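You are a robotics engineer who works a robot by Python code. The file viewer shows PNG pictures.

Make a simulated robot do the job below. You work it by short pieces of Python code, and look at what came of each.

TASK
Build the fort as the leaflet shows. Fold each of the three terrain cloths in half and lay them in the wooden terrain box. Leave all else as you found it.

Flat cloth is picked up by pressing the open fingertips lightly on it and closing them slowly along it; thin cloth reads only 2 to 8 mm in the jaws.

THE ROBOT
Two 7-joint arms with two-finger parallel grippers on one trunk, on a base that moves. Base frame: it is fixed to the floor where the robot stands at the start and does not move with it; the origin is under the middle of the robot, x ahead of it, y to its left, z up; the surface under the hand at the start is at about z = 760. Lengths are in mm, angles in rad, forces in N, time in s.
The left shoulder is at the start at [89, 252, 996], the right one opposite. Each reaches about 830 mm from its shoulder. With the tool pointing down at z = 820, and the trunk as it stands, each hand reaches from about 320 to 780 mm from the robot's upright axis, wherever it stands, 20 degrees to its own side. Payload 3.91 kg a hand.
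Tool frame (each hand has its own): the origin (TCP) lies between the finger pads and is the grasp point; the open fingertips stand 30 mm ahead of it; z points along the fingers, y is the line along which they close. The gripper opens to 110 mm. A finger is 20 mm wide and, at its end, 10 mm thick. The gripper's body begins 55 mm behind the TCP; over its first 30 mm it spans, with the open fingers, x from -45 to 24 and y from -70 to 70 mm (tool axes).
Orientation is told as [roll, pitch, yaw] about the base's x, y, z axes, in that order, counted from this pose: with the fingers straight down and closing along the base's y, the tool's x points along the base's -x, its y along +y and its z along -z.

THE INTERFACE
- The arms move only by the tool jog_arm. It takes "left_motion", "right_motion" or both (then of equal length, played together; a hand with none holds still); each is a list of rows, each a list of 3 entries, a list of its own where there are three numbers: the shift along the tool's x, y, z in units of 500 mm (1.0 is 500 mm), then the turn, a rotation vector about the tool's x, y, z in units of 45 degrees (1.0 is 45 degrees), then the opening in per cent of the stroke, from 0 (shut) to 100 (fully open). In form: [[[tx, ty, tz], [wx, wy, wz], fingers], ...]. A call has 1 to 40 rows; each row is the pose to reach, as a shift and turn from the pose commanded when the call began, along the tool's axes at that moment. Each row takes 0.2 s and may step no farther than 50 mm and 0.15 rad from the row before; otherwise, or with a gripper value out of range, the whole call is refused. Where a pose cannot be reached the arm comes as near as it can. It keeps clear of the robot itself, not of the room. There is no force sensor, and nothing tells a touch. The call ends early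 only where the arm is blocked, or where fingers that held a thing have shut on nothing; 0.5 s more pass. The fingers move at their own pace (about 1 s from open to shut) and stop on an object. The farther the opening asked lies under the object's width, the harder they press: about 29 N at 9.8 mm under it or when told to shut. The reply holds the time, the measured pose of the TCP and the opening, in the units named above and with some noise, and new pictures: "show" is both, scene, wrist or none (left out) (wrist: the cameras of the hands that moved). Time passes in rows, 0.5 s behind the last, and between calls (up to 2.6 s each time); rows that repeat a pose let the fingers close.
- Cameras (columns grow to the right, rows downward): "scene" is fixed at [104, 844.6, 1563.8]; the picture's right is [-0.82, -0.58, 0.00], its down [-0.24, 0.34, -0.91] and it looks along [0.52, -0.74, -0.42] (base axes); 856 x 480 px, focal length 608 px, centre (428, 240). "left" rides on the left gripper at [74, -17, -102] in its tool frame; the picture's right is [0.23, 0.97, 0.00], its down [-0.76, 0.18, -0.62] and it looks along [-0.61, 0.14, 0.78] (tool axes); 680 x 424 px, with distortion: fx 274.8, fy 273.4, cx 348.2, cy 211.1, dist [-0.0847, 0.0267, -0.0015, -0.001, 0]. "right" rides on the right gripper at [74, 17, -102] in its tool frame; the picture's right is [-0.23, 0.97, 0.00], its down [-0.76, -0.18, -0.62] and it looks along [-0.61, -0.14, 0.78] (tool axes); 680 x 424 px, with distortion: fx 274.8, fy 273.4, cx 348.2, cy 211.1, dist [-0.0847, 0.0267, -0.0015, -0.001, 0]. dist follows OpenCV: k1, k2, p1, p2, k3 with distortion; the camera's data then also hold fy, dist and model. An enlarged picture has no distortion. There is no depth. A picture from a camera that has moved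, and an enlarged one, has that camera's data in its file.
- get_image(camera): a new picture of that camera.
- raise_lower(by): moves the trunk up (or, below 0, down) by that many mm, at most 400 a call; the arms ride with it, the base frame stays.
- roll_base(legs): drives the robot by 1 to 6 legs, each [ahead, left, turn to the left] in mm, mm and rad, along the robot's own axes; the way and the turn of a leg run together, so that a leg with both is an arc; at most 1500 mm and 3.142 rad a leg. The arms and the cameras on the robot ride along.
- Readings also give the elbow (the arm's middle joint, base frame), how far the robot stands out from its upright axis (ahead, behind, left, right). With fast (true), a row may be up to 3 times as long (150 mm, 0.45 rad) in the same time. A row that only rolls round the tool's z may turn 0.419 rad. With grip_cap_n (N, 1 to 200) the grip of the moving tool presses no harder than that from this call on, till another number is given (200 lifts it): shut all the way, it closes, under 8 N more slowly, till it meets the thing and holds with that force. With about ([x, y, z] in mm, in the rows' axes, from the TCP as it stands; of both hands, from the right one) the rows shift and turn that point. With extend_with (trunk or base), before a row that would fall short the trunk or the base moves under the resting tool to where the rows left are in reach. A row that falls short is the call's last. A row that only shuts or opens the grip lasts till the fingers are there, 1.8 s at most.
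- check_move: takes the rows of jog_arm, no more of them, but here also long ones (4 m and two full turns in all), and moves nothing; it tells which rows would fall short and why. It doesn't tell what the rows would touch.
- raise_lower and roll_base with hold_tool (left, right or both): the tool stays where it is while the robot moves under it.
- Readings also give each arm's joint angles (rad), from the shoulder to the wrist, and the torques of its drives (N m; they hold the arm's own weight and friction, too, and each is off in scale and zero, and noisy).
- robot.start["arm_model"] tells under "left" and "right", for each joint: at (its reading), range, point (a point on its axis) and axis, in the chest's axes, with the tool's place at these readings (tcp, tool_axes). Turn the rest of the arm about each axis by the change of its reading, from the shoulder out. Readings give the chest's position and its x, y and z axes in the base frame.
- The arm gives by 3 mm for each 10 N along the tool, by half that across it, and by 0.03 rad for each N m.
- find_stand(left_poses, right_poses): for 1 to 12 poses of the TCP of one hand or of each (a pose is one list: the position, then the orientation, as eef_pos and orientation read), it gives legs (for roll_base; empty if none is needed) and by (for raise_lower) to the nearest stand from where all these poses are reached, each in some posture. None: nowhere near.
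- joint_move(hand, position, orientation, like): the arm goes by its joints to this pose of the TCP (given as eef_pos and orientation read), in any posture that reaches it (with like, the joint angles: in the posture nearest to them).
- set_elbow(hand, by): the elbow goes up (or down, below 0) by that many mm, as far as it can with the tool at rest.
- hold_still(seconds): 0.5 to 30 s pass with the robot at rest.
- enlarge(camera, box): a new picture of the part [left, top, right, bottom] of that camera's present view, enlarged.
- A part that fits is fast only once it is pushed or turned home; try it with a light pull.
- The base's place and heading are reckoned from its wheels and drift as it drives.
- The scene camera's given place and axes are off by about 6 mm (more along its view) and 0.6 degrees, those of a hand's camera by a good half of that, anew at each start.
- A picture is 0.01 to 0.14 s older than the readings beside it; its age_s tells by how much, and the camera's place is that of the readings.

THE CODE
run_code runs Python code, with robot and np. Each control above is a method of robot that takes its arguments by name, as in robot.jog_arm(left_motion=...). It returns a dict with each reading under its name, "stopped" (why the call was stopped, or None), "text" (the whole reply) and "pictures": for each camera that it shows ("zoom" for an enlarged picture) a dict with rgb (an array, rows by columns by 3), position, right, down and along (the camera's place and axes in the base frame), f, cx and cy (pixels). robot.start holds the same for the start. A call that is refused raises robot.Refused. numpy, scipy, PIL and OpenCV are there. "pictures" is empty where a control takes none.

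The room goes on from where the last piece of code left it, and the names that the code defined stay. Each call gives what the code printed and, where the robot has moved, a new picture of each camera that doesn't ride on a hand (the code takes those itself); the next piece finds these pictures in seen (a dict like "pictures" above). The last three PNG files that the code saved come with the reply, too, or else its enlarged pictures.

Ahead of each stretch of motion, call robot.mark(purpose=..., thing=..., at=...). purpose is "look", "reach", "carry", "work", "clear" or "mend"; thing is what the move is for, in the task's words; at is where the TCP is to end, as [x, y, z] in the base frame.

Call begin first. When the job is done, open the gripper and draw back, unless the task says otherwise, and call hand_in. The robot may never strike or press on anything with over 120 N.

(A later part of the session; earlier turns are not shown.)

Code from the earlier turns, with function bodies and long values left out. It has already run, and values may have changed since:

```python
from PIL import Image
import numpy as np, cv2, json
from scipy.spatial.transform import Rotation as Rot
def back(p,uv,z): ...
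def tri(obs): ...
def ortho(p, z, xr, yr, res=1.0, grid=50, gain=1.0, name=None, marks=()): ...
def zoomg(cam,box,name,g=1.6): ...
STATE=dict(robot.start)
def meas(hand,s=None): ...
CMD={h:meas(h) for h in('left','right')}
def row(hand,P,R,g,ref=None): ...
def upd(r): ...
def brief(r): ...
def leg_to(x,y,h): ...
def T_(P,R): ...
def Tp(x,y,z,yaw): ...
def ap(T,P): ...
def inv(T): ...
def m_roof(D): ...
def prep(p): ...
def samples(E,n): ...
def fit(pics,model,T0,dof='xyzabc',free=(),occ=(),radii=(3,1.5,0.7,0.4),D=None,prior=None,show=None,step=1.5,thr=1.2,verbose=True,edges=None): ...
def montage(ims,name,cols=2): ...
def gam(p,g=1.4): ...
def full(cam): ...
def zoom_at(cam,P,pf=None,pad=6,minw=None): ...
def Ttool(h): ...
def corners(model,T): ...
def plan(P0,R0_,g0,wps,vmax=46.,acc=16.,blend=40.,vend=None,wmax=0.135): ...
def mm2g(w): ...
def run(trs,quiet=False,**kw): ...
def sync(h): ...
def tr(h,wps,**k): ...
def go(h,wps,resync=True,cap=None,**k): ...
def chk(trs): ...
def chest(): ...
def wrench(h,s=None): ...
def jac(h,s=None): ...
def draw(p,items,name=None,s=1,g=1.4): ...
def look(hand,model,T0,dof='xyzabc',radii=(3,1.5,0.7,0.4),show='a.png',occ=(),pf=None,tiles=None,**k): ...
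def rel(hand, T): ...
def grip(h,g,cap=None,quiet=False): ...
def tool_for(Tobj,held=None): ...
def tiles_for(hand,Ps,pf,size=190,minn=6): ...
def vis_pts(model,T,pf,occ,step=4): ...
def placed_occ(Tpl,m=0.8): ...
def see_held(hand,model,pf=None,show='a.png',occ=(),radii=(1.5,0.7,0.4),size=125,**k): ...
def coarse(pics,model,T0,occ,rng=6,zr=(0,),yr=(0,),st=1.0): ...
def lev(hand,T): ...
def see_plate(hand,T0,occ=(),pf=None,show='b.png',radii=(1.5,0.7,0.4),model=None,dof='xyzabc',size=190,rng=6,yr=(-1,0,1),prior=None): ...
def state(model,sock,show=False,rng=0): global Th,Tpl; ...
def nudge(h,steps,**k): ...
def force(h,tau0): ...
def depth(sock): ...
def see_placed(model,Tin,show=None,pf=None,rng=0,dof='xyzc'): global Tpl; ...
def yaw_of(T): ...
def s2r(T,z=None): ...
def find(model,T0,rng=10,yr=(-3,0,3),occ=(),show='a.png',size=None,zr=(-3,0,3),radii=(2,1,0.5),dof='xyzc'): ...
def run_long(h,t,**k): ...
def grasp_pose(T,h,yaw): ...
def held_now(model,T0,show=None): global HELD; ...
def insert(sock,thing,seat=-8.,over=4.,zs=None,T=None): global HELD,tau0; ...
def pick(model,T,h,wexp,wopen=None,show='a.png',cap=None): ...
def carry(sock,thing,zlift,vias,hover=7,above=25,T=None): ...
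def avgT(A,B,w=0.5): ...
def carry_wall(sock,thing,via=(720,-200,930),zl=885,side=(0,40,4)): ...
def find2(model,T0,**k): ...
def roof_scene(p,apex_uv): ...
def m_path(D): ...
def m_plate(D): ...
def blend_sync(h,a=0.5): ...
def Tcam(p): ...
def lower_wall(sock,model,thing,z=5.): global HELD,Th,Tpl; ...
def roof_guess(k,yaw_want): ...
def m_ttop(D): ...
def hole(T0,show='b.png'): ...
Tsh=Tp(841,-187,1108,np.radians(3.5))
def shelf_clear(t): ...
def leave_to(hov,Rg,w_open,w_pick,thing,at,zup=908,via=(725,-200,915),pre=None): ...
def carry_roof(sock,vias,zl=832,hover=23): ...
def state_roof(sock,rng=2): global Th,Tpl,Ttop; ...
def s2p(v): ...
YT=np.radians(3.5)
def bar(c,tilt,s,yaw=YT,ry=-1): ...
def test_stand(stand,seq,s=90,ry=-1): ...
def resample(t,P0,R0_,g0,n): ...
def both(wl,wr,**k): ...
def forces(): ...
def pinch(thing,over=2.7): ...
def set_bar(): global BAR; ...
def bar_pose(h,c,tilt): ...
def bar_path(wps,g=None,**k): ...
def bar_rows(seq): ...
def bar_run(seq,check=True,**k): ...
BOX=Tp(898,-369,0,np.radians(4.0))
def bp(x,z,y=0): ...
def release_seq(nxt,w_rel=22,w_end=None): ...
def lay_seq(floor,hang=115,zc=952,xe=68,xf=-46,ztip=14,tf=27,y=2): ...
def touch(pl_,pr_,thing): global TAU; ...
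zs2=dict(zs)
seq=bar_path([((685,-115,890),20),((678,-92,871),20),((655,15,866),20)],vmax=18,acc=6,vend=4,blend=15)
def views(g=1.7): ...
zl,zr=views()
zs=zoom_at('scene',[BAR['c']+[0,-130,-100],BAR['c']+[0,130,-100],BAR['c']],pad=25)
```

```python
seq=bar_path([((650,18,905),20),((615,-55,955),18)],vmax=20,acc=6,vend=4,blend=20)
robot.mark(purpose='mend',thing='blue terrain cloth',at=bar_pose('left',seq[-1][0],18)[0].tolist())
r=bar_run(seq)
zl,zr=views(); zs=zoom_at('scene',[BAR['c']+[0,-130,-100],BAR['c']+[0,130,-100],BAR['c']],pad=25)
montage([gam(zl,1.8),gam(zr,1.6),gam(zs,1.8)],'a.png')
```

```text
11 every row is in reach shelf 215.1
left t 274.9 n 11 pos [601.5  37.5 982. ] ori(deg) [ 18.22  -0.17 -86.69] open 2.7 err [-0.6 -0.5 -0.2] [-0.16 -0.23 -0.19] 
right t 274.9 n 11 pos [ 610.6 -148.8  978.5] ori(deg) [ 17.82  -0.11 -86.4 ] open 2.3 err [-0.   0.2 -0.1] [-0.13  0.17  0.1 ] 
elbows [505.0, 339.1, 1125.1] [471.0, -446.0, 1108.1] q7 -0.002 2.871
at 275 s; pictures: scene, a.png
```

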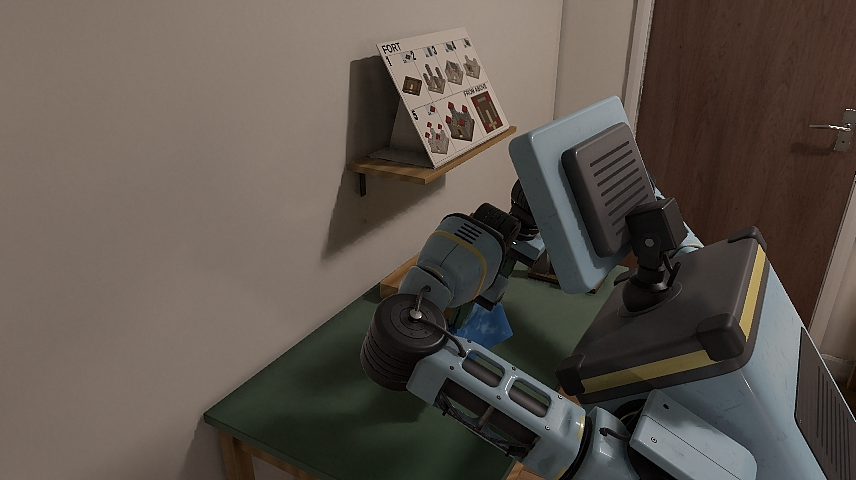

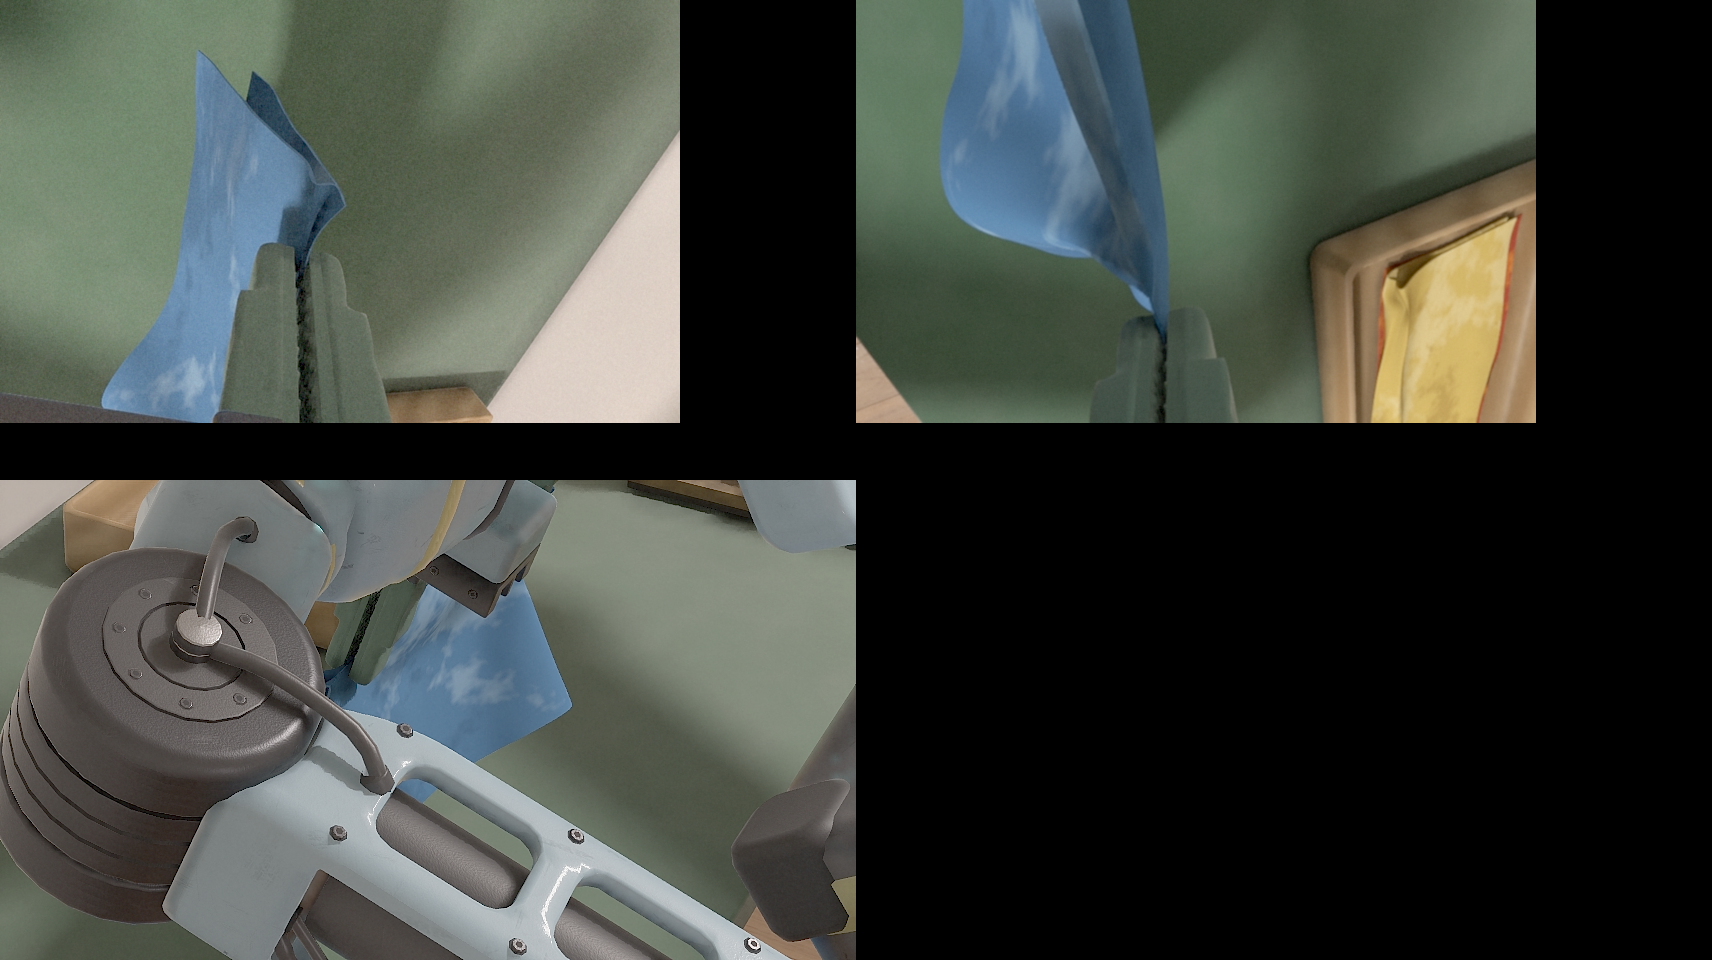

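```python
pr=full('right'); pl2=full('left')
montage([gam(pl2,1.5),gam(pr,1.5)],'a.png')
for z in(0,300,450,600): print(z,back(pr,[(122,78)],z).round(0))
def test_stand2(stand,seq):
    x0,y0,h0=STATE['robot x, y, heading']; M=Tp(x0,y0,0,h0)@inv(Tp(stand[0],stand[1],0,stand[2]))
    rows={'left':[],'right':[]}
    for c,tilt in seq:
        for h in rows:
            T=M@T_(*bar_pose(h,c,tilt)); rows[h].append(row(h,T[:3,3],T[:3,:3],0))
    return robot.check_move(left_motion=rows['left'],right_motion=rows['right'])['text']
for sx in(270,290,310):
  for tl in(6,-5):
    print(sx,tl,test_stand2((sx,-315,YT),[(bp(-115,932),22),(bp(-50,893),22),(bp(5,843),15),(bp(62,791),tl),(bp(62,835),tl),(bp(-100,900),10)])[:150])
```

```text
0 [[ 172. -119.    0.]]
300 [[ 288. -107.  300.]]
450 [[ 347. -101.  450.]]
600 [[405. -95. 600.]]
270 6 every row is in reach
270 -5 left hand would fall short: row 4, 5 (row 4: the arm is stretched; short by 18.0 mm and 0.07 rad; another posture of the arm reaches the last pose; wi
290 6 every row is in reach
290 -5 left hand would fall short: row 4, 5 (row 4: the arm is stretched; short by 5.0 mm and 0.017 rad; another posture of the arm reaches the last pose; wi
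310 6 every row is in reach
310 -5 every row is in reach
at 275 s; pictures: scene, a.png
```

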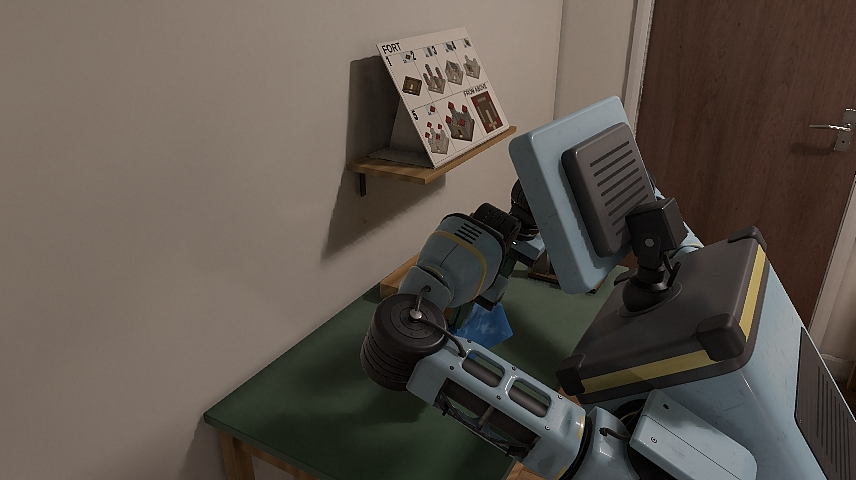

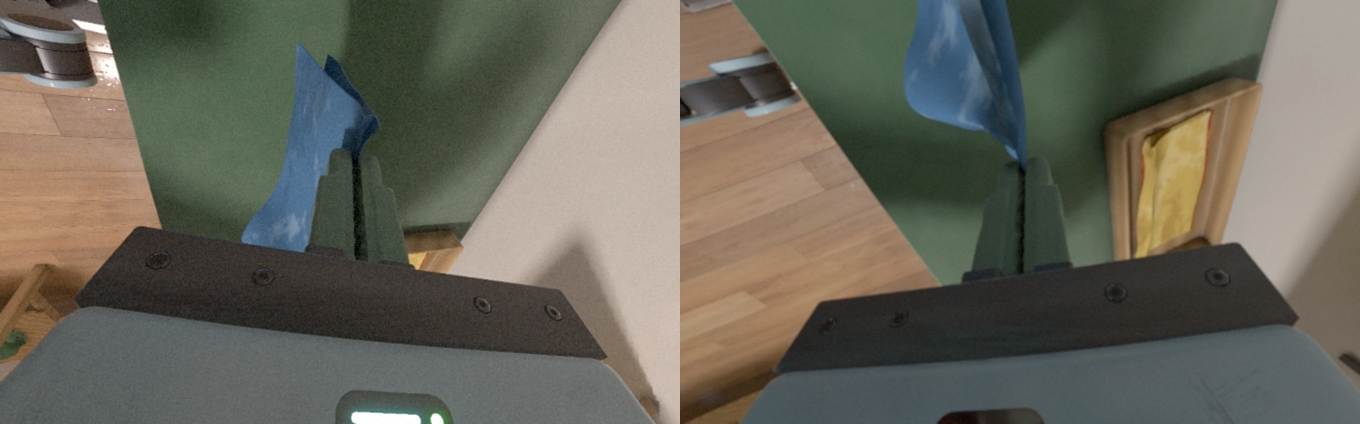

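```python
lg=leg_to(290,-315,YT); print(lg)
robot.mark(purpose='carry',thing='blue terrain cloth',at=[760,-290,982])
old={h:meas(h) for h in('left','right')}; b0=list(STATE['robot x, y, heading'])
r=upd(robot.roll_base(legs=[lg])); print(r['stopped'],STATE['robot x, y, heading']); brief(r)
b1=STATE['robot x, y, heading']; M=Tp(b1[0],b1[1],0,b1[2])@inv(Tp(b0[0],b0[1],0,b0[2]))
for h in('left','right'):
    T=M@T_(*CMD[h]); CMD[h]=(T[:3,3],T[:3,:3]); print(h,(meas(h)[0]-CMD[h][0]).round(1)); blend_sync(h)
BAR['c']=ap(M,BAR['c']); print(BAR['c'],np.degrees(b1[2]-b0[2]))
zl=robot.enlarge(camera='left',box=[230,0,600,290])['pictures']['zoom']; zr=robot.enlarge(camera='right',box=[200,0,570,230])['pictures']['zoom']
montage([gam(zl,1.6),gam(zr,1.6)],'b.png')
montage([ortho(zl,815,(740,1060),(-600,-160),0.6,20,1.4),ortho(zr,811,(740,1060),(-600,-160),0.6,20,1.4),ortho(zl,780,(740,1060),(-600,-160),0.6,20,1.4),ortho(zr,776,(740,1060),(-600,-160),0.6,20,1.4)],'c.png')
```

```text
[138.82497029682148, -337.1766997698717, -0.0009134761801984637]
None [288.8, -318.6, 0.058]
t 278.6 stopped None
left [758.5, -296.7, 982.1] [0.318, -0.004, -1.522] 2.7 q [2.587, 0.243, -1.48, 1.81, 1.665, -1.653, -0.003] elb [664.0, 4.9, 1125.1]
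right [765.6, -483.0, 978.8] [0.312, -0.002, -1.517] 2.3 q [2.665, 0.831, -1.571, 2.126, 1.721, -1.616, 2.871] elb [624.2, -779.0, 1108.9]
left [-1.8 -1.2 -0.1]
right [-2.5 -0.5  0.2]
[ 772.82412633 -388.53665083  955.        ] -0.2291831180523291
at 279 s; pictures: scene, b.png, c.png
```

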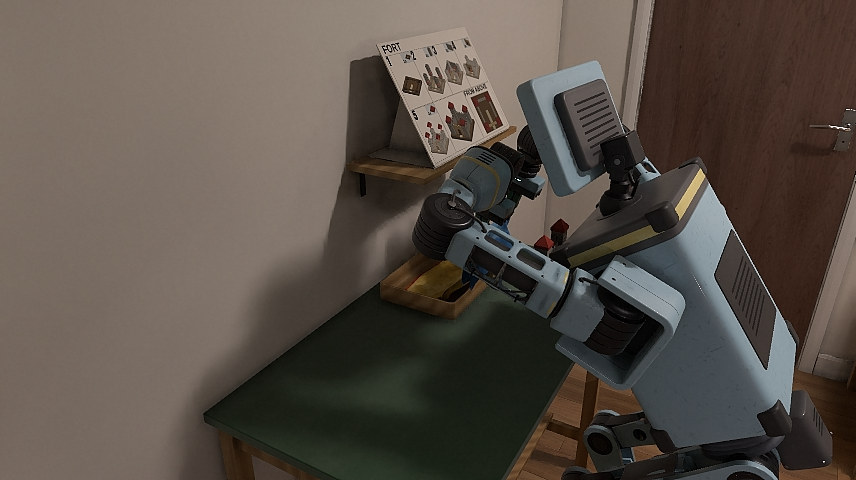

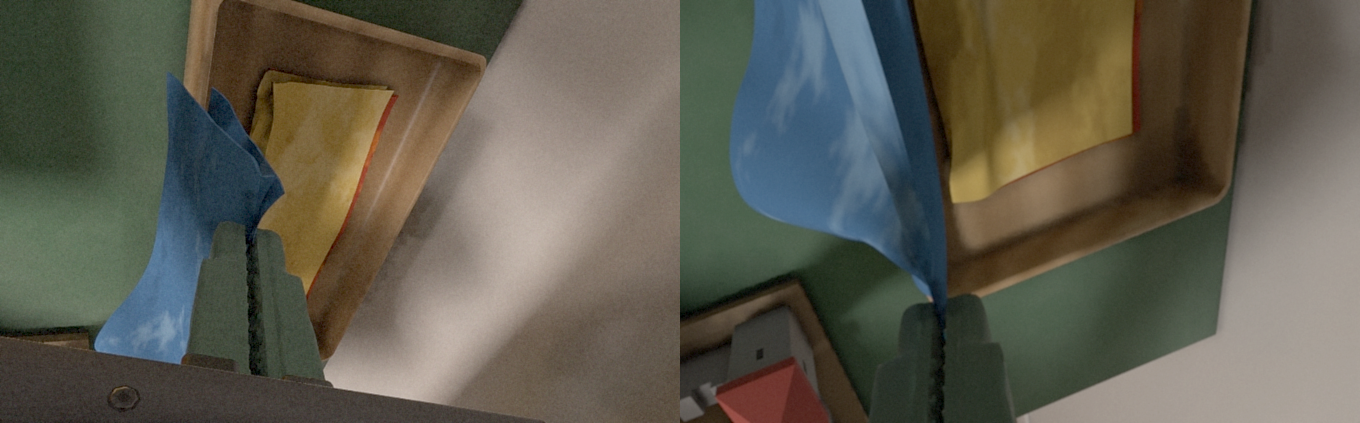

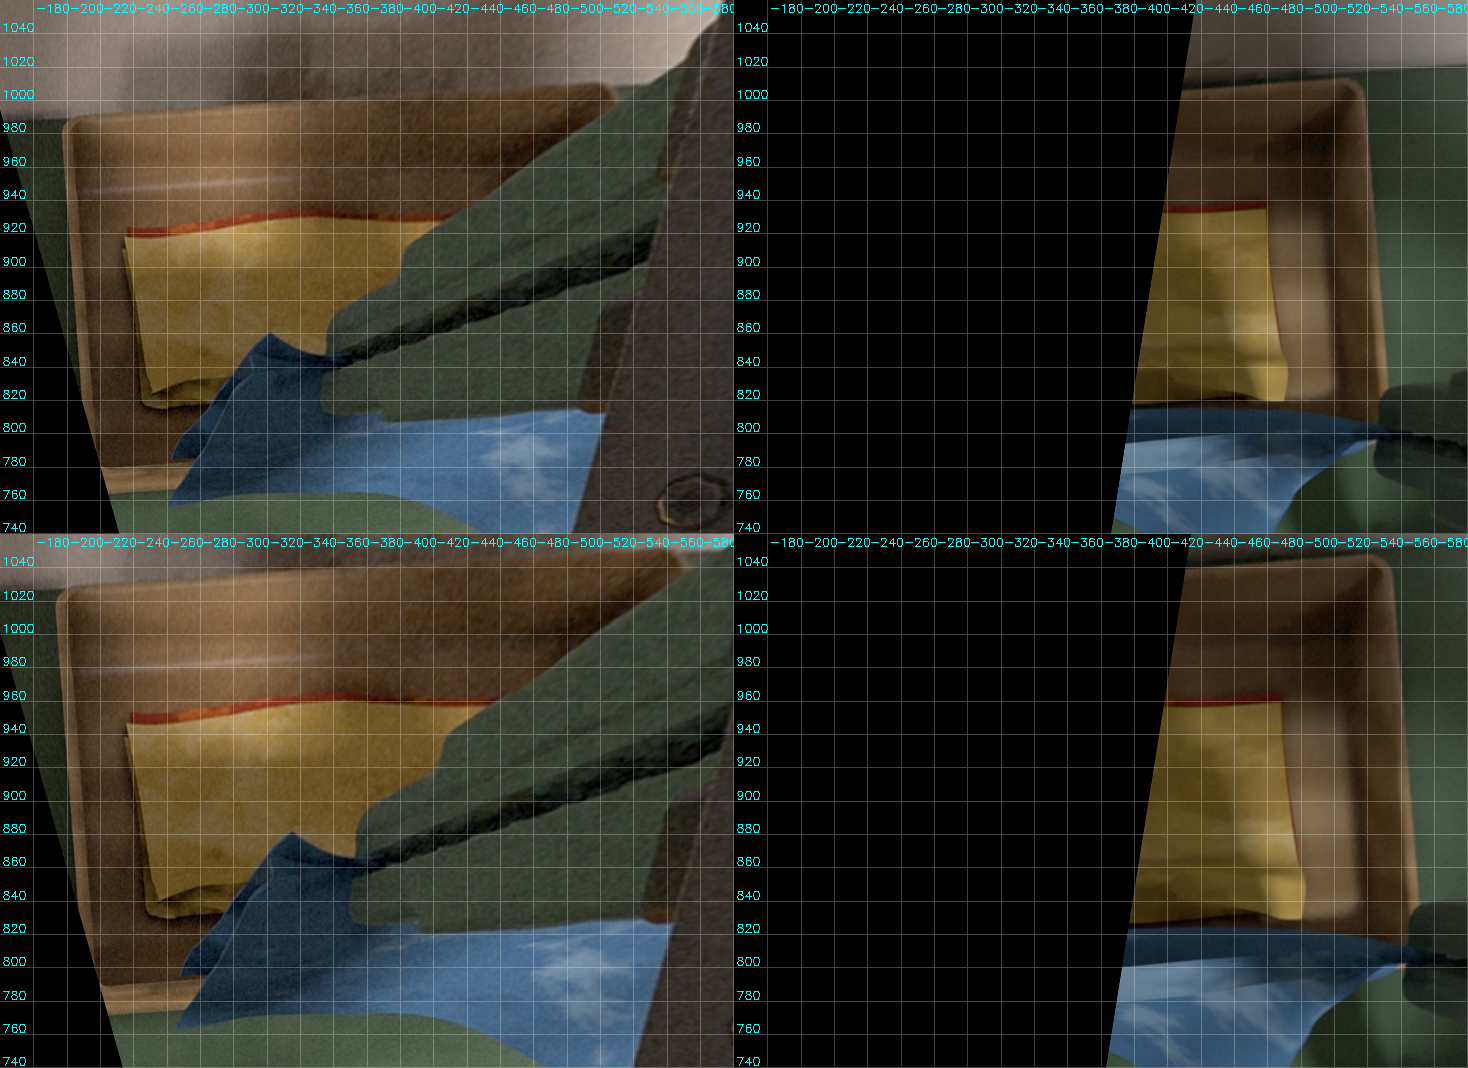

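```python
import inspect
print(BAR, BOX, YT)
views()
```

```text
{'off': {'left': array([-4.25, 93.5 ,  0.6 ]), 'right': array([  4.25, -93.5 ,  -3.  ])}, 'c': array([ 772.82412633, -388.53665083,  955.        ]), 'tilt': np.float64(18.000000000000004)} [[ 9.97564050e-01 -6.97564737e-02  0.00000000e+00  8.98000000e+02]
 [ 6.97564737e-02  9.97564050e-01  0.00000000e+00 -3.69000000e+02]
 [ 0.00000000e+00  0.00000000e+00  1.00000000e+00  0.00000000e+00]
 [ 0.00000000e+00  0.00000000e+00  0.00000000e+00  1.00000000e+00]] 0.061086523819801536
at 279 s; pictures: 692_zoom.png, 693_zoom.png
```

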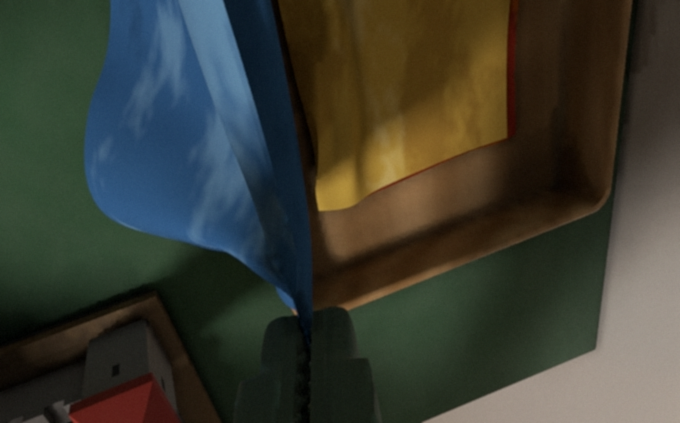

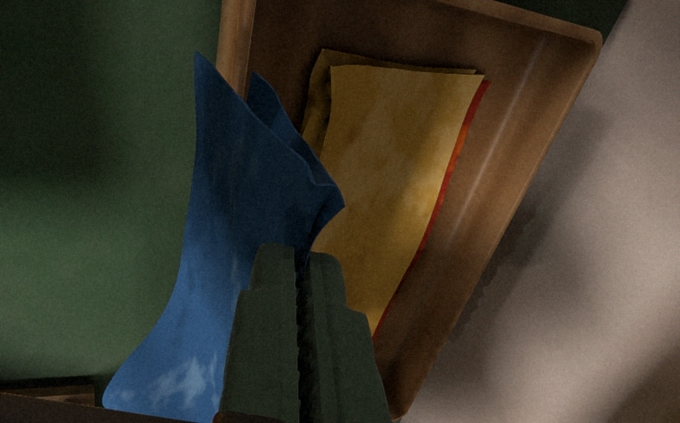

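```python
BOX=Tp(894,-374,0,np.radians(4.0))
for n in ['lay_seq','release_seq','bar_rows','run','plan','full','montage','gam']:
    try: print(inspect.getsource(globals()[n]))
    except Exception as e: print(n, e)
p=zoomg('scene',[370,170,600,310],'a.png')
pl=full('left'); pr=full('right')
Image.fromarray(np.hstack([gam(pl['rgb']),gam(pr['rgb'])])).save('b.png')
```

```text
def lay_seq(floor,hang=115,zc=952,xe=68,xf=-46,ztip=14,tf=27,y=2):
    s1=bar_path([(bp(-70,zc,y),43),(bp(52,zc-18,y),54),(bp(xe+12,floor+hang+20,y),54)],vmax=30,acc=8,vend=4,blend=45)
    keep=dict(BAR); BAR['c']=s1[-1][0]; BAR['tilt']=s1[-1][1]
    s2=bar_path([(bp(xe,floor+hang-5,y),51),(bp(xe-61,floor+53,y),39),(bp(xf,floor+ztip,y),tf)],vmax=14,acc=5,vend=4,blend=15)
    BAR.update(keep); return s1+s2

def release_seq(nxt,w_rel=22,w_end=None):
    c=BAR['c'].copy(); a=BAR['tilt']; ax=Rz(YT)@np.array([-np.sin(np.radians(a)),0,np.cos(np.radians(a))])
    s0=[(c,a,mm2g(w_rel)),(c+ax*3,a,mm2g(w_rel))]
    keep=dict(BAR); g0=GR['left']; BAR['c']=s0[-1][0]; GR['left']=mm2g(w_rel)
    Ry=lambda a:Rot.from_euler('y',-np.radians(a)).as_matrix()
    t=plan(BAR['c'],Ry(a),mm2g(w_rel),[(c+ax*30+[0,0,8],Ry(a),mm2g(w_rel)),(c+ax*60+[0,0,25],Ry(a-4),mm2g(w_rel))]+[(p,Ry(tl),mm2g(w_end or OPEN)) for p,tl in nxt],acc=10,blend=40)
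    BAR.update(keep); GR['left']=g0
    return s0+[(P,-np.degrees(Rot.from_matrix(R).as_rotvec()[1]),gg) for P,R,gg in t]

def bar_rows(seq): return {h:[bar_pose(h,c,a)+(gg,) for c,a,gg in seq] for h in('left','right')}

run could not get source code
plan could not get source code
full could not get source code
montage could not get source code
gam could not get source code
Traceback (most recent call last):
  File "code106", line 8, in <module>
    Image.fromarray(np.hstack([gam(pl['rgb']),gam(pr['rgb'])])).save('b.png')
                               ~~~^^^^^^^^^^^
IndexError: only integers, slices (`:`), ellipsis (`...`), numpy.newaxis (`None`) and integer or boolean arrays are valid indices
at 279 s; pictures: a.png
```

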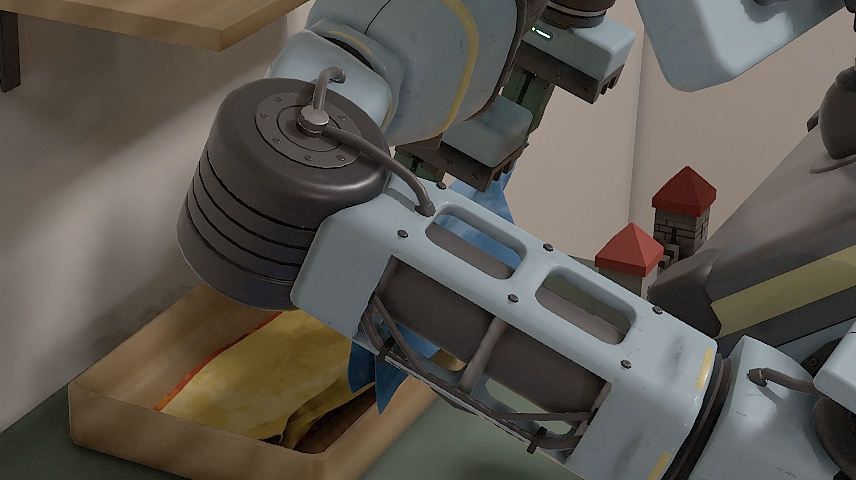

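```python
pl=robot.get_image(camera='left')['pictures']['left']; pr=robot.get_image(camera='right')['pictures']['right']
g_=lambda im,g=1.7:np.clip(255*(im/255.)**(1/g),0,255).astype(np.uint8)
Image.fromarray(np.hstack([g_(pl['rgb']),g_(pr['rgb'])])).save('b.png')
s=robot.get_image(camera='scene')['pictures']['scene']; Image.fromarray(g_(s['rgb'],1.3)).save('a.png')
print(ap(inv(BOX),BAR['c']))
seq=bar_path([(bp(-100,935),22),(bp(-50,893),22),(bp(5,843),17),(bp(60,793),6)],vmax=14,acc=5,vend=4,blend=20)
T=bar_rows(seq); print(len(seq),chk(T),[shelf_clear(T[h]) for h in T])
for c,a,g in seq: print(np.round(ap(inv(BOX),c)),round(a,1), [shelf_clear([bar_pose(h,c,a)+(0,)]) for h in ('left','right')])
print(Tsh)
```

```text
[-121.89472083   -6.04843863  955.        ]
20 every row is in reach [np.float64(-1.4), np.float64(1.5)]
[-119.   -5.  952.] 18.6 [np.float64(83.2), np.float64(86.2)]
[-112.   -3.  946.] 19.8 [np.float64(81.0), np.float64(83.9)]
[-102.   -1.  937.] 21.5 [np.float64(77.5), np.float64(80.4)]
[-92.  -0. 928.] 22.0 [np.float64(68.7), np.float64(71.6)]
[-81.   0. 919.] 22.0 [np.float64(58.0), np.float64(60.9)]
[-71.   0. 910.] 22.0 [np.float64(47.3), np.float64(50.3)]
[-60.   0. 901.] 22.0 [np.float64(36.7), np.float64(39.6)]
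[-49.   0. 892.] 21.9 [np.float64(25.9), np.float64(28.9)]
[-39.   0. 883.] 21.0 [np.float64(12.2), np.float64(15.1)]
[-29.   0. 874.] 20.1 [np.float64(-1.4), np.float64(1.5)]
[-18.   0. 864.] 19.1 [np.float64(-0.8), np.float64(2.8)]
[ -8.   0. 855.] 18.2 [np.float64(7.4), np.float64(11.0)]
[  2.   0. 846.] 17.3 [np.float64(15.7), np.float64(19.3)]
[ 13.   0. 836.] 15.5 [np.float64(23.2), np.float64(26.8)]
[ 23.   0. 827.] 13.4 [np.float64(30.6), np.float64(34.2)]
[ 33.  -0. 817.] 11.4 [np.float64(38.2), np.float64(41.8)]
[ 43.   0. 808.] 9.3 [np.float64(46.2), np.float64(49.8)]
[ 52.  -0. 800.] 7.6 [np.float64(52.9), np.float64(56.5)]
[ 57.   0. 795.] 6.5 [np.float64(57.4), np.float64(61.0)]
[ 60.   0. 793.] 6.0 [np.float64(59.6), np.float64(63.2)]
[[ 9.98134798e-01 -6.10485395e-02  0.00000000e+00  8.41000000e+02]
 [ 6.10485395e-02  9.98134798e-01  0.00000000e+00 -1.87000000e+02]
 [ 0.00000000e+00  0.00000000e+00  1.00000000e+00  1.10800000e+03]
 [ 0.00000000e+00  0.00000000e+00  0.00000000e+00  1.00000000e+00]]
at 279 s; pictures: scene, b.png, a.png
```

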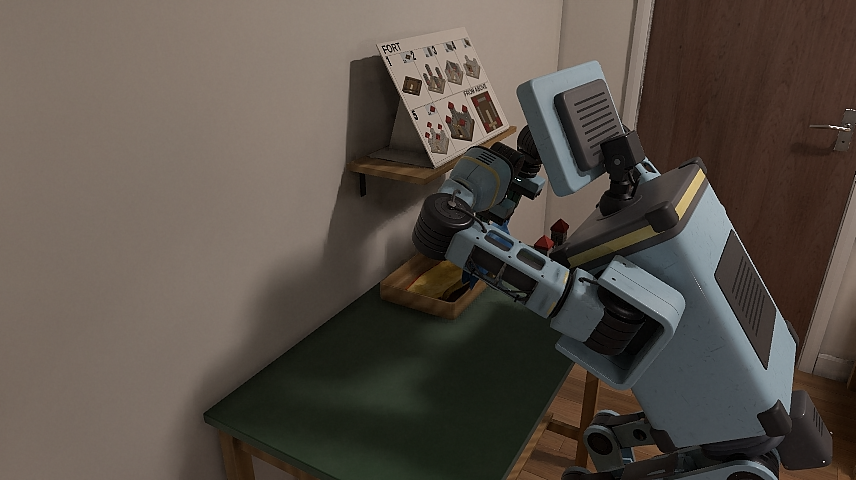

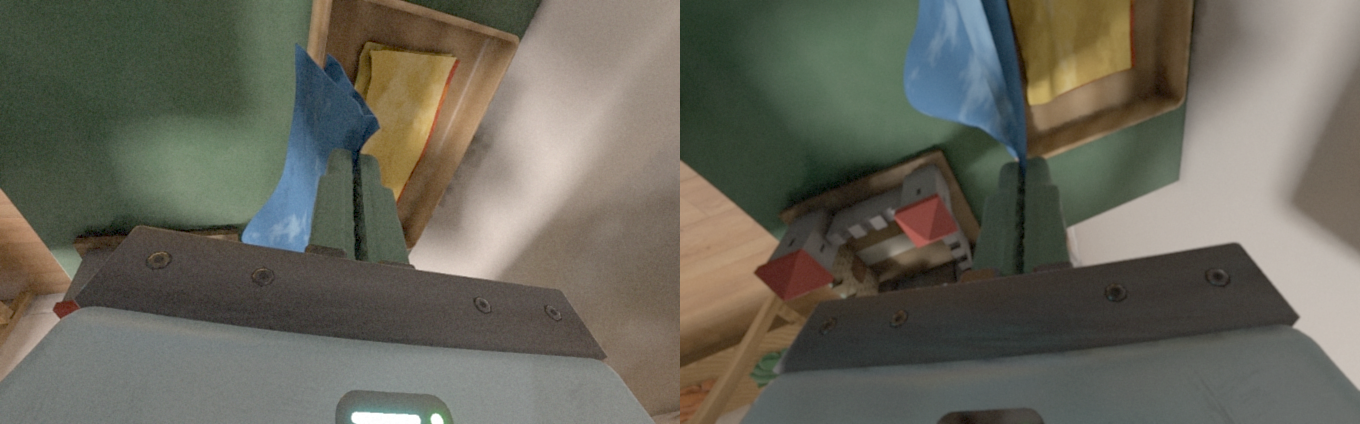

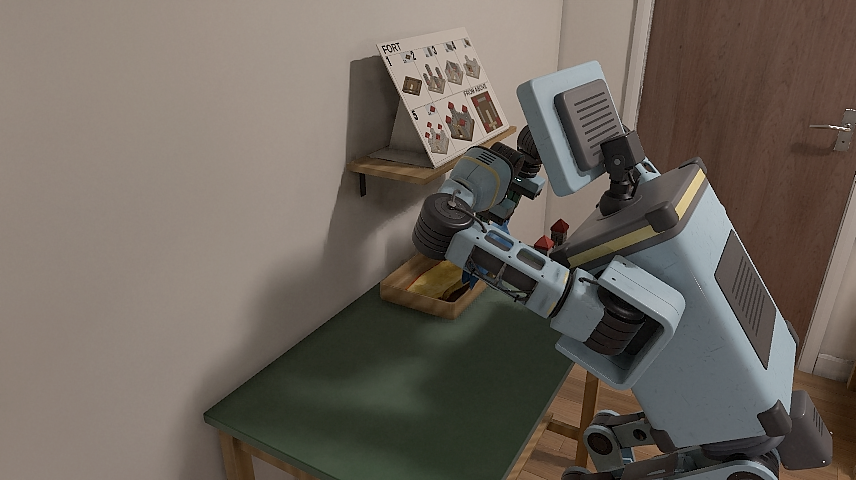

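```python
for uv in [(1178-680,180),(1068-680,227),(1188-680,100)]:
    print(np.round(ap(inv(BOX),back(pr,uv[0],uv[1],762))) if True else 0)
```

```text
Traceback (most recent call last):
  File "code108", line 3, in <module>
    print(np.round(ap(inv(BOX),back(pr,uv[0],uv[1],762))) if True else 0)
                               ~~~~^^^^^^^^^^^^^^^^^^^^
TypeError: back() takes 3 positional arguments but 4 were given
at 279 s; pictures: none, as the robot has not moved
```

```python
seq=bar_path([(bp(-72,925,-12),27),(bp(-38,880,-8),28),(bp(8,836,0),21),(bp(56,794,3),6)],vmax=14,acc=5,vend=4,blend=20)
T=bar_rows(seq); print(len(seq),chk(T),[shelf_clear(T[h]) for h in T])
for c,a,g in seq: print(np.round(ap(inv(BOX),c)),round(a,1), [shelf_clear([bar_pose(h,c,a)+(0,)]) for h in ('left','right')])
```

```text
20 every row is in reach [np.float64(10.5), np.float64(13.5)]
[-118.   -6.  953.] 18.6 [np.float64(83.0), np.float64(85.9)]
[-111.   -7.  948.] 20.0 [np.float64(80.3), np.float64(83.2)]
[-99.  -9. 941.] 22.1 [np.float64(76.2), np.float64(79.1)]
[-88. -10. 934.] 24.2 [np.float64(71.9), np.float64(74.8)]
[-76. -11. 926.] 26.4 [np.float64(68.1), np.float64(71.0)]
[-66. -11. 917.] 27.2 [np.float64(60.8), np.float64(63.8)]
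[-58. -10. 906.] 27.4 [np.float64(53.0), np.float64(55.9)]
[-49.  -9. 895.] 27.7 [np.float64(45.5), np.float64(48.4)]
[-41.  -8. 884.] 27.9 [np.float64(37.7), np.float64(40.6)]
[-31.  -7. 874.] 27.0 [np.float64(25.5), np.float64(28.4)]
[-22.  -5. 864.] 25.5 [np.float64(10.5), np.float64(13.5)]
[-12.  -3. 855.] 24.0 [np.float64(15.4), np.float64(19.0)]
[ -2.  -2. 845.] 22.5 [np.float64(22.6), np.float64(26.2)]
[  8.  -0. 836.] 21.0 [np.float64(29.8), np.float64(33.4)]
[ 19.   1. 827.] 17.7 [np.float64(34.9), np.float64(38.5)]
[ 29.   1. 818.] 14.5 [np.float64(40.6), np.float64(44.2)]
[ 39.   2. 809.] 11.2 [np.float64(47.0), np.float64(50.6)]
[ 48.   2. 801.] 8.6 [np.float64(52.7), np.float64(56.3)]
[ 53.   3. 796.] 6.8 [np.float64(56.6), np.float64(60.2)]
[ 56.   3. 794.] 6.0 [np.float64(58.6), np.float64(62.2)]
at 279 s; pictures: scene
```

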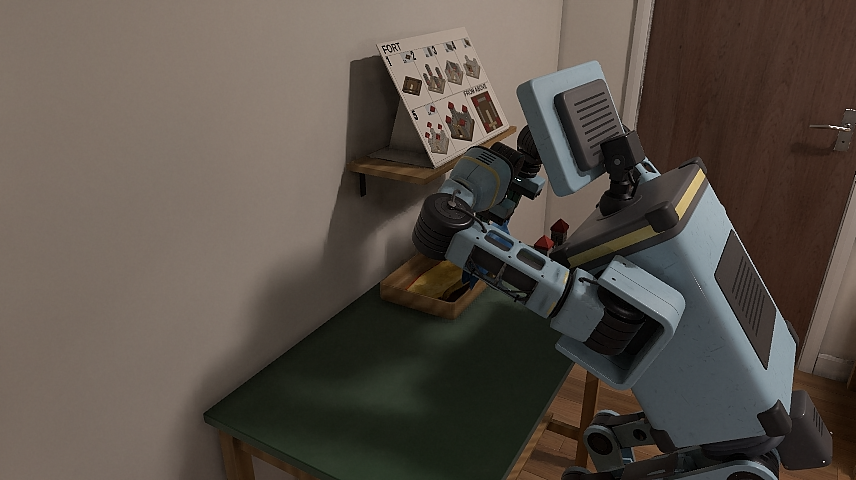

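```python
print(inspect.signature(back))
for uv in [(1178-680,180),(1068-680,227),(1188-680,100)]:
    print(np.round(ap(inv(BOX),back(pr,uv,762))))
for k,v in STATE.items():
    if k not in('pictures','text'): print(k,v)
print(STATE.get('text','')[:1500])
```

```text
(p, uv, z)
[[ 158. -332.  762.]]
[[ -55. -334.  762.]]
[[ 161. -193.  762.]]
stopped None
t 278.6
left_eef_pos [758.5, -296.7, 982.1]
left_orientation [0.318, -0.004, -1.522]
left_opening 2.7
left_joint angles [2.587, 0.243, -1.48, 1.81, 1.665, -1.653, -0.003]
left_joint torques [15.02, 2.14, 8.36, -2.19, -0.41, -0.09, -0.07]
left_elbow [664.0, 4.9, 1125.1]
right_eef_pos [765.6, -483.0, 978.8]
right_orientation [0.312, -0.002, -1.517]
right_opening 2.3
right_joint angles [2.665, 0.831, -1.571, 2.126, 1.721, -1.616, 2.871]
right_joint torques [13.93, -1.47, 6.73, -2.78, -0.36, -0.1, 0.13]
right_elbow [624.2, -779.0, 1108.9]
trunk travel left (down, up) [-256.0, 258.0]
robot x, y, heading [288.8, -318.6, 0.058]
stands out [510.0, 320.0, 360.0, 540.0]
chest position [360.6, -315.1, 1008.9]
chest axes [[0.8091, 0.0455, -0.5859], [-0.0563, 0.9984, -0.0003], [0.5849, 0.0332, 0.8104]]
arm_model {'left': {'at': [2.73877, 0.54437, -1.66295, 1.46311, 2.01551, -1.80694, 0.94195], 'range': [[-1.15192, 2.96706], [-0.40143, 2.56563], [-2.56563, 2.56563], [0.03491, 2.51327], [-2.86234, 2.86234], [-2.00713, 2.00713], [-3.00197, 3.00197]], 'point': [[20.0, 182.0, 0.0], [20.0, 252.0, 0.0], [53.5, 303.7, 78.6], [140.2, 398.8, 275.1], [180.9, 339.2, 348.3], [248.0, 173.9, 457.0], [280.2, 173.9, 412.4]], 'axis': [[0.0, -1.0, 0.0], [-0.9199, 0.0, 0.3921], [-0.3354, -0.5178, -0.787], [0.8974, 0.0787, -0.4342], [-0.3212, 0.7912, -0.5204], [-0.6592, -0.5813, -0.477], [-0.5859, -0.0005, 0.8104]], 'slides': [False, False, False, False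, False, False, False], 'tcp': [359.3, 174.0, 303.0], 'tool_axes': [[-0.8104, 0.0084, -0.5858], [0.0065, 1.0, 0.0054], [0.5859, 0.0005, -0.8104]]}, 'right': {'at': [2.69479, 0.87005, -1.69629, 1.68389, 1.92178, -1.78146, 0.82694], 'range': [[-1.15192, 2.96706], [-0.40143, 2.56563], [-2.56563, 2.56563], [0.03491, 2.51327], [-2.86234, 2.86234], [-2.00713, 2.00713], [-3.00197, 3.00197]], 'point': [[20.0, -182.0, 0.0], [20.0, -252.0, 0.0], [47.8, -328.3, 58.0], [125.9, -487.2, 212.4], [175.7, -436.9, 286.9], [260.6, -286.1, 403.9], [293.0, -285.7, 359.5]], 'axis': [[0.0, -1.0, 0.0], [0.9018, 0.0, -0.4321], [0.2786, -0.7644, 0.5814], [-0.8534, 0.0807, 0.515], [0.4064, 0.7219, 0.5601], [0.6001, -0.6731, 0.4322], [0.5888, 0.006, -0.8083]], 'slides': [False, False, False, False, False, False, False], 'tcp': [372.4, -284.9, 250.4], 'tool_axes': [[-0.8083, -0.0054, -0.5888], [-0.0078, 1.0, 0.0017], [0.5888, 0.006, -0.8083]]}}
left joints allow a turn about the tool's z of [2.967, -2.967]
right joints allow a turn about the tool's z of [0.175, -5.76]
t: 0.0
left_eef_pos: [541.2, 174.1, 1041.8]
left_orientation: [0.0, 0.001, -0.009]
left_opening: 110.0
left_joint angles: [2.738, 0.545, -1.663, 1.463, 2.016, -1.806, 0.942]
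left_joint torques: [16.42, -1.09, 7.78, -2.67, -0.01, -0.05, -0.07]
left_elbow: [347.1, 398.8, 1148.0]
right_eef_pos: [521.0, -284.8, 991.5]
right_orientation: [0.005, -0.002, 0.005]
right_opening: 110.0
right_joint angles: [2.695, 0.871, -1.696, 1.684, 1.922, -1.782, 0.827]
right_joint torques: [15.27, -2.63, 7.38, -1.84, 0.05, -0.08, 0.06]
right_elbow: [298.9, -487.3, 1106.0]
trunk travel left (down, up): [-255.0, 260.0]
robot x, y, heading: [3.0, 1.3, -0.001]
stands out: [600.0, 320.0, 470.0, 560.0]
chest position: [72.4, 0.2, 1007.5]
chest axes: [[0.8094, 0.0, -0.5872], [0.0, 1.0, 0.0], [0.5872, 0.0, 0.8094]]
at 279 s; pictures: none, as the robot has not moved
```

```python
AM=robot.start['arm_model']
def fk_all(h,q,chestP=None,chestA=None):
    m=AM[h]; P=np.array(STATE['chest position'] if chestP is None else chestP); A=np.array(STATE['chest axes'] if chestA is None else chestA).T
    Tm=np.eye(4); pts=[]; axs=[]
    for i in range(7):
        p=np.array(m['point'][i]); a=np.array(m['axis'][i]); a=a/np.linalg.norm(a)
        pts.append(P+A@(Tm[:3,:3]@p+Tm[:3,3])); axs.append(A@Tm[:3,:3]@a)
        R=Rot.from_rotvec(a*(q[i]-m['at'][i])).as_matrix(); M=np.eye(4); M[:3,:3]=R; M[:3,3]=p-R@p
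        Tm=Tm@M
    tcp=P+A@(Tm[:3,:3]@np.array(m['tcp'])+Tm[:3,3]); Rt=A@Tm[:3,:3]@np.array(m['tool_axes']).T
    return np.array(pts),np.array(axs),tcp,Rt
def ik_follow(h,q,P,R):
    q=np.array(q,float)
    for it in range(30):
        pts,axs,tcp,Rt=fk_all(h,q)
        e=np.r_[(P-tcp)/300,Rot.from_matrix(R@Rt.T).as_rotvec()]
        J=np.vstack([np.cross(axs,tcp-pts).T/300,axs.T])
        q=q+J.T@np.linalg.solve(J@J.T+1e-4*np.eye(6),e)
    return q
def seg_shelf(a,b):
    best=1e9
    for s in np.linspace(0,1,21):
        W=ap(inv(Tsh),a+(b-a)*s)
        d=np.linalg.norm([max(-W[0],0),max(W[1],0,-520-W[1]),max(-W[2],0,W[2]-20)])
        best=min(best,d)
    return best
for h in('left','right'):
    q=STATE[h+'_joint angles']; pts,axs,tcp,Rt=fk_all(h,q); print(h,np.round(tcp),STATE[h+'_eef_pos'],np.round(pts[3]),np.round(pts[5]),np.round(pts[6]))
    for P,R,g in T[h][::2]+[T[h][-1]]:
        q=ik_follow(h,q,P,R); pts,axs,tcp,Rt=fk_all(h,q)
        print(np.round(q,2),np.round(pts[3]),np.round(pts[5]),round(seg_shelf(pts[3],pts[5])))
```

```text
left [ 758. -297.  982.] [758.5, -296.7, 982.1] [ 664.    6. 1125.] [ 699. -299. 1163.] [ 716. -298. 1110.]
[ 2.59  0.24 -1.49  1.8   1.65 -1.65 -0.  ] [ 664.    5. 1124.] [ 703. -299. 1160.] 148
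[ 2.57  0.24 -1.53  1.8   1.57 -1.62 -0.01] [ 667.    4. 1119.] [ 710. -301. 1144.] 139
[ 2.55  0.23 -1.57  1.79  1.46 -1.57 -0.  ] [ 670.    2. 1112.] [ 718. -303. 1122.] 130
[ 2.52  0.23 -1.61  1.77  1.4  -1.53 -0.02] [ 674.    2. 1100.] [ 733. -301. 1100.] 115
[ 2.48  0.23 -1.65  1.74  1.35 -1.49 -0.04] [ 678.    3. 1087.] [ 748. -298. 1078.] 104
[ 2.44  0.23 -1.66  1.66  1.36 -1.45 -0.11] [6.820e+02 1.000e+00 1.073e+03] [ 775. -293. 1062.] 86
[ 2.39  0.21 -1.67  1.55  1.38 -1.43 -0.2 ] [ 686.   -3. 1059.] [ 805. -287. 1047.] 74
[ 2.35  0.18 -1.67  1.4   1.44 -1.42 -0.33] [ 690.  -14. 1045.] [ 842. -283. 1035.] 73
[ 2.3   0.11 -1.66  1.17  1.53 -1.44 -0.5 ] [ 694.  -37. 1029.] [ 887. -278. 1023.] 83
[ 2.27  0.04 -1.66  0.97  1.58 -1.47 -0.63] [ 696.  -60. 1018.] [ 917. -275. 1013.] 93
[ 2.26  0.03 -1.65  0.93  1.59 -1.48 -0.66] [ 696.  -65. 1016.] [ 923. -275. 1011.] 95
right [ 765. -483.  978.] [765.6, -483.0, 978.8] [ 623. -779. 1109.] [ 707. -486. 1159.] [ 724. -485. 1107.]
[ 2.66  0.83 -1.58  2.12  1.7  -1.6   2.86] [ 624. -779. 1107.] [ 711. -487. 1156.] 151
[ 2.63  0.84 -1.6   2.12  1.6  -1.56  2.85] [ 626. -780. 1099.] [ 718. -488. 1140.] 142
[ 2.59  0.84 -1.63  2.12  1.48 -1.5   2.85] [ 629. -781. 1089.] [ 726. -490. 1119.] 133
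[ 2.55  0.83 -1.66  2.1   1.4  -1.45  2.85] [ 636. -778. 1079.] [ 741. -488. 1096.] 118
[ 2.5   0.81 -1.69  2.06  1.34 -1.41  2.84] [ 644. -772. 1069.] [ 756. -485. 1074.] 108
[ 2.46  0.77 -1.71  1.96  1.35 -1.38  2.79] [ 655. -761. 1061.] [ 783. -480. 1058.] 91
[ 2.42  0.71 -1.72  1.85  1.38 -1.36  2.73] [ 667. -746. 1054.] [ 813. -475. 1044.] 79
[ 2.38  0.65 -1.73  1.69  1.45 -1.35  2.63] [ 680. -727. 1046.] [ 851. -470. 1031.] 77
[ 2.34  0.56 -1.73  1.47  1.55 -1.38  2.49] [ 695. -700. 1036.] [ 895. -466. 1019.] 86
[ 2.31  0.49 -1.73  1.31  1.61 -1.42  2.39] [ 704. -677. 1028.] [ 925. -463. 1010.] 93
[ 2.31  0.47 -1.73  1.28  1.62 -1.42  2.37] [ 706. -673. 1026.] [ 931. -462. 1008.] 94
at 279 s; pictures: none, as the robot has not moved
```

```python
seq=bar_path([(bp(-72,925,-12),27),(bp(-38,880,-8),30),(bp(8,836,0),24),(bp(56,794,3),7)],vmax=14,acc=5,vend=4,blend=20)
print(chk(bar_rows(seq)))
robot.mark(purpose='carry',thing='blue terrain cloth',at=[float(v) for v in bar_pose('right',*seq[-1][:2])[0]])
k=12
r=bar_run(seq[:k]); rest=seq[k:]
print(np.round(ap(inv(BOX),BAR['c'])),BAR['tilt'])
for h in('left','right'):
    q=STATE[h+'_joint angles']; print(h,q,STATE['chest position'])
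    for P,R,g in bar_rows(rest)[h]:
        q=ik_follow(h,q,P,R); pts,axs,tcp,Rt=fk_all(h,q); print(round(seg_shelf(pts[3],pts[5])),end=' ')
    print()
zl=robot.enlarge(camera='left',box=[200,0,540,260])['pictures']['zoom']; zr=robot.enlarge(camera='right',box=[150,0,500,240])['pictures']['zoom']
Image.fromarray(g_(zl['rgb'])).save('a.png'); Image.fromarray(g_(zr['rgb'])).save('b.png')
```

```text
every row is in reach
12 every row is in reach shelf 18.6
left t 281.5 n 12 pos [ 865.9 -287.1  880.1] ori(deg) [ 26.7    0.11 -86.8 ] open 2.7 err [ 0.1 -1.6 -0.4] [ 0.12 -0.12 -0.3 ] 
right t 281.5 n 12 pos [ 874.4 -473.2  877. ] ori(deg) [ 26.59  -0.23 -86.29] open 2.3 err [ 0.1 -0.7  0.1] [-0.23 -0.03  0.21] 
elbows [684.1, -0.0, 1065.9] [658.9, -757.9, 1053.9] q7 -0.119 2.791
[-12.  -3. 855.] 26.573365810578792
left [2.414, 0.225, -1.679, 1.648, 1.312, -1.431, -0.119] [360.7, -315.5, 1009.6]
83 81 77 80 85 90 93 95 
right [2.428, 0.754, -1.709, 1.944, 1.3, -1.36, 2.791] [360.7, -315.5, 1009.6]
88 86 82 84 88 91 94 96
at 281 s; pictures: scene, a.png, b.png
```

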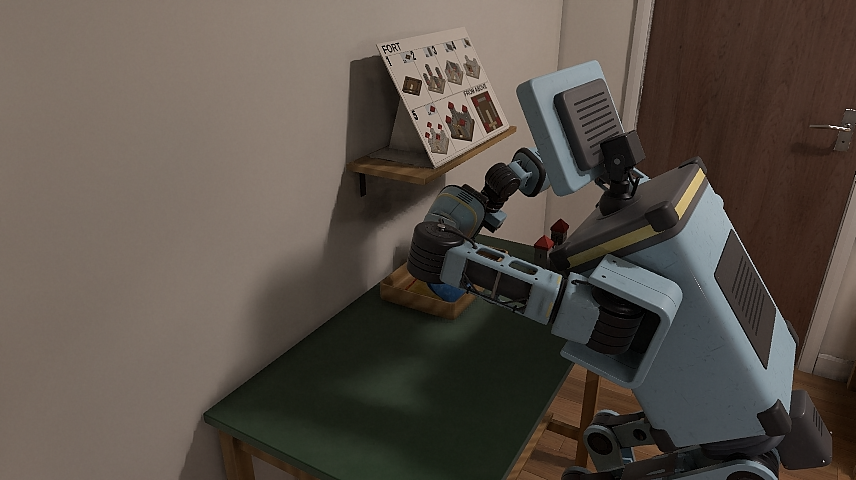

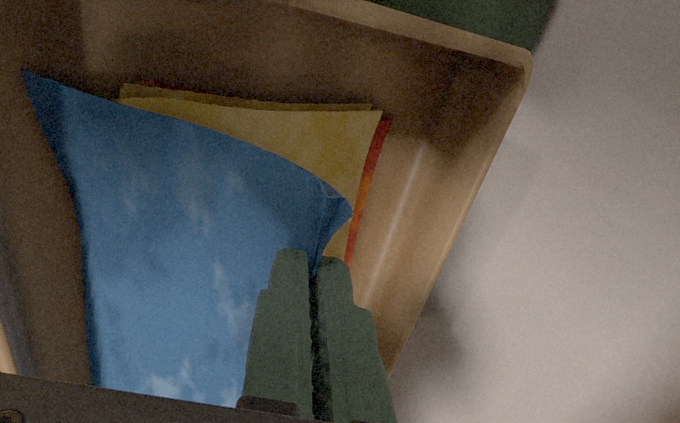

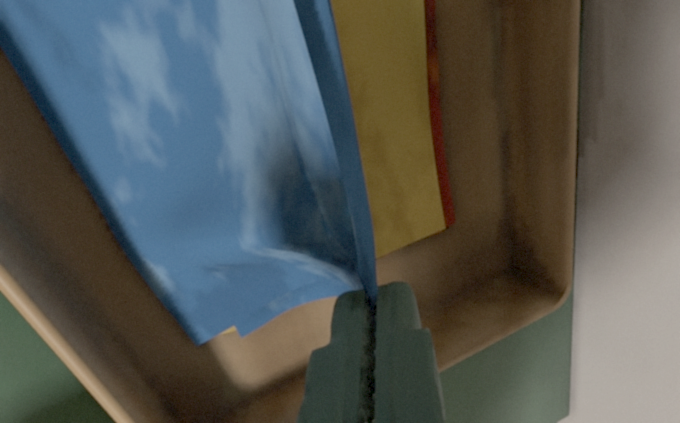

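```python
r=bar_run(rest)
print(np.round(ap(inv(BOX),BAR['c'])),BAR['tilt'])
zl=robot.enlarge(camera='left',box=[130,0,540,260])['pictures']['zoom']; zr=robot.enlarge(camera='right',box=[80,0,500,260])['pictures']['zoom']
Image.fromarray(g_(zl['rgb'])).save('a.png'); Image.fromarray(g_(zr['rgb'])).save('b.png')
zoomg('scene',[370,225,512,325],'c.png')
```

```text
8 every row is in reach shelf 26.9
left t 283.4 n 8 pos [ 941.8 -276.5  822.2] ori(deg) [  7.51  -0.29 -86.63] open 2.7 err [-0.2 -2.7 -0.2] [-0.26 -0.52 -0.13] 
right t 283.4 n 8 pos [ 949.7 -461.8  818.3] ori(deg) [  7.22   0.17 -86.52] open 2.3 err [-0.8 -1.  -0.5] [ 0.18 -0.21 -0.02] 
elbows [697.1, -60.9, 1013.0] [705.1, -678.0, 1023.1] q7 -0.634 2.388
[ 56.   3. 794.] 6.999999999999997
at 283 s; pictures: scene, a.png, b.png, c.png
```

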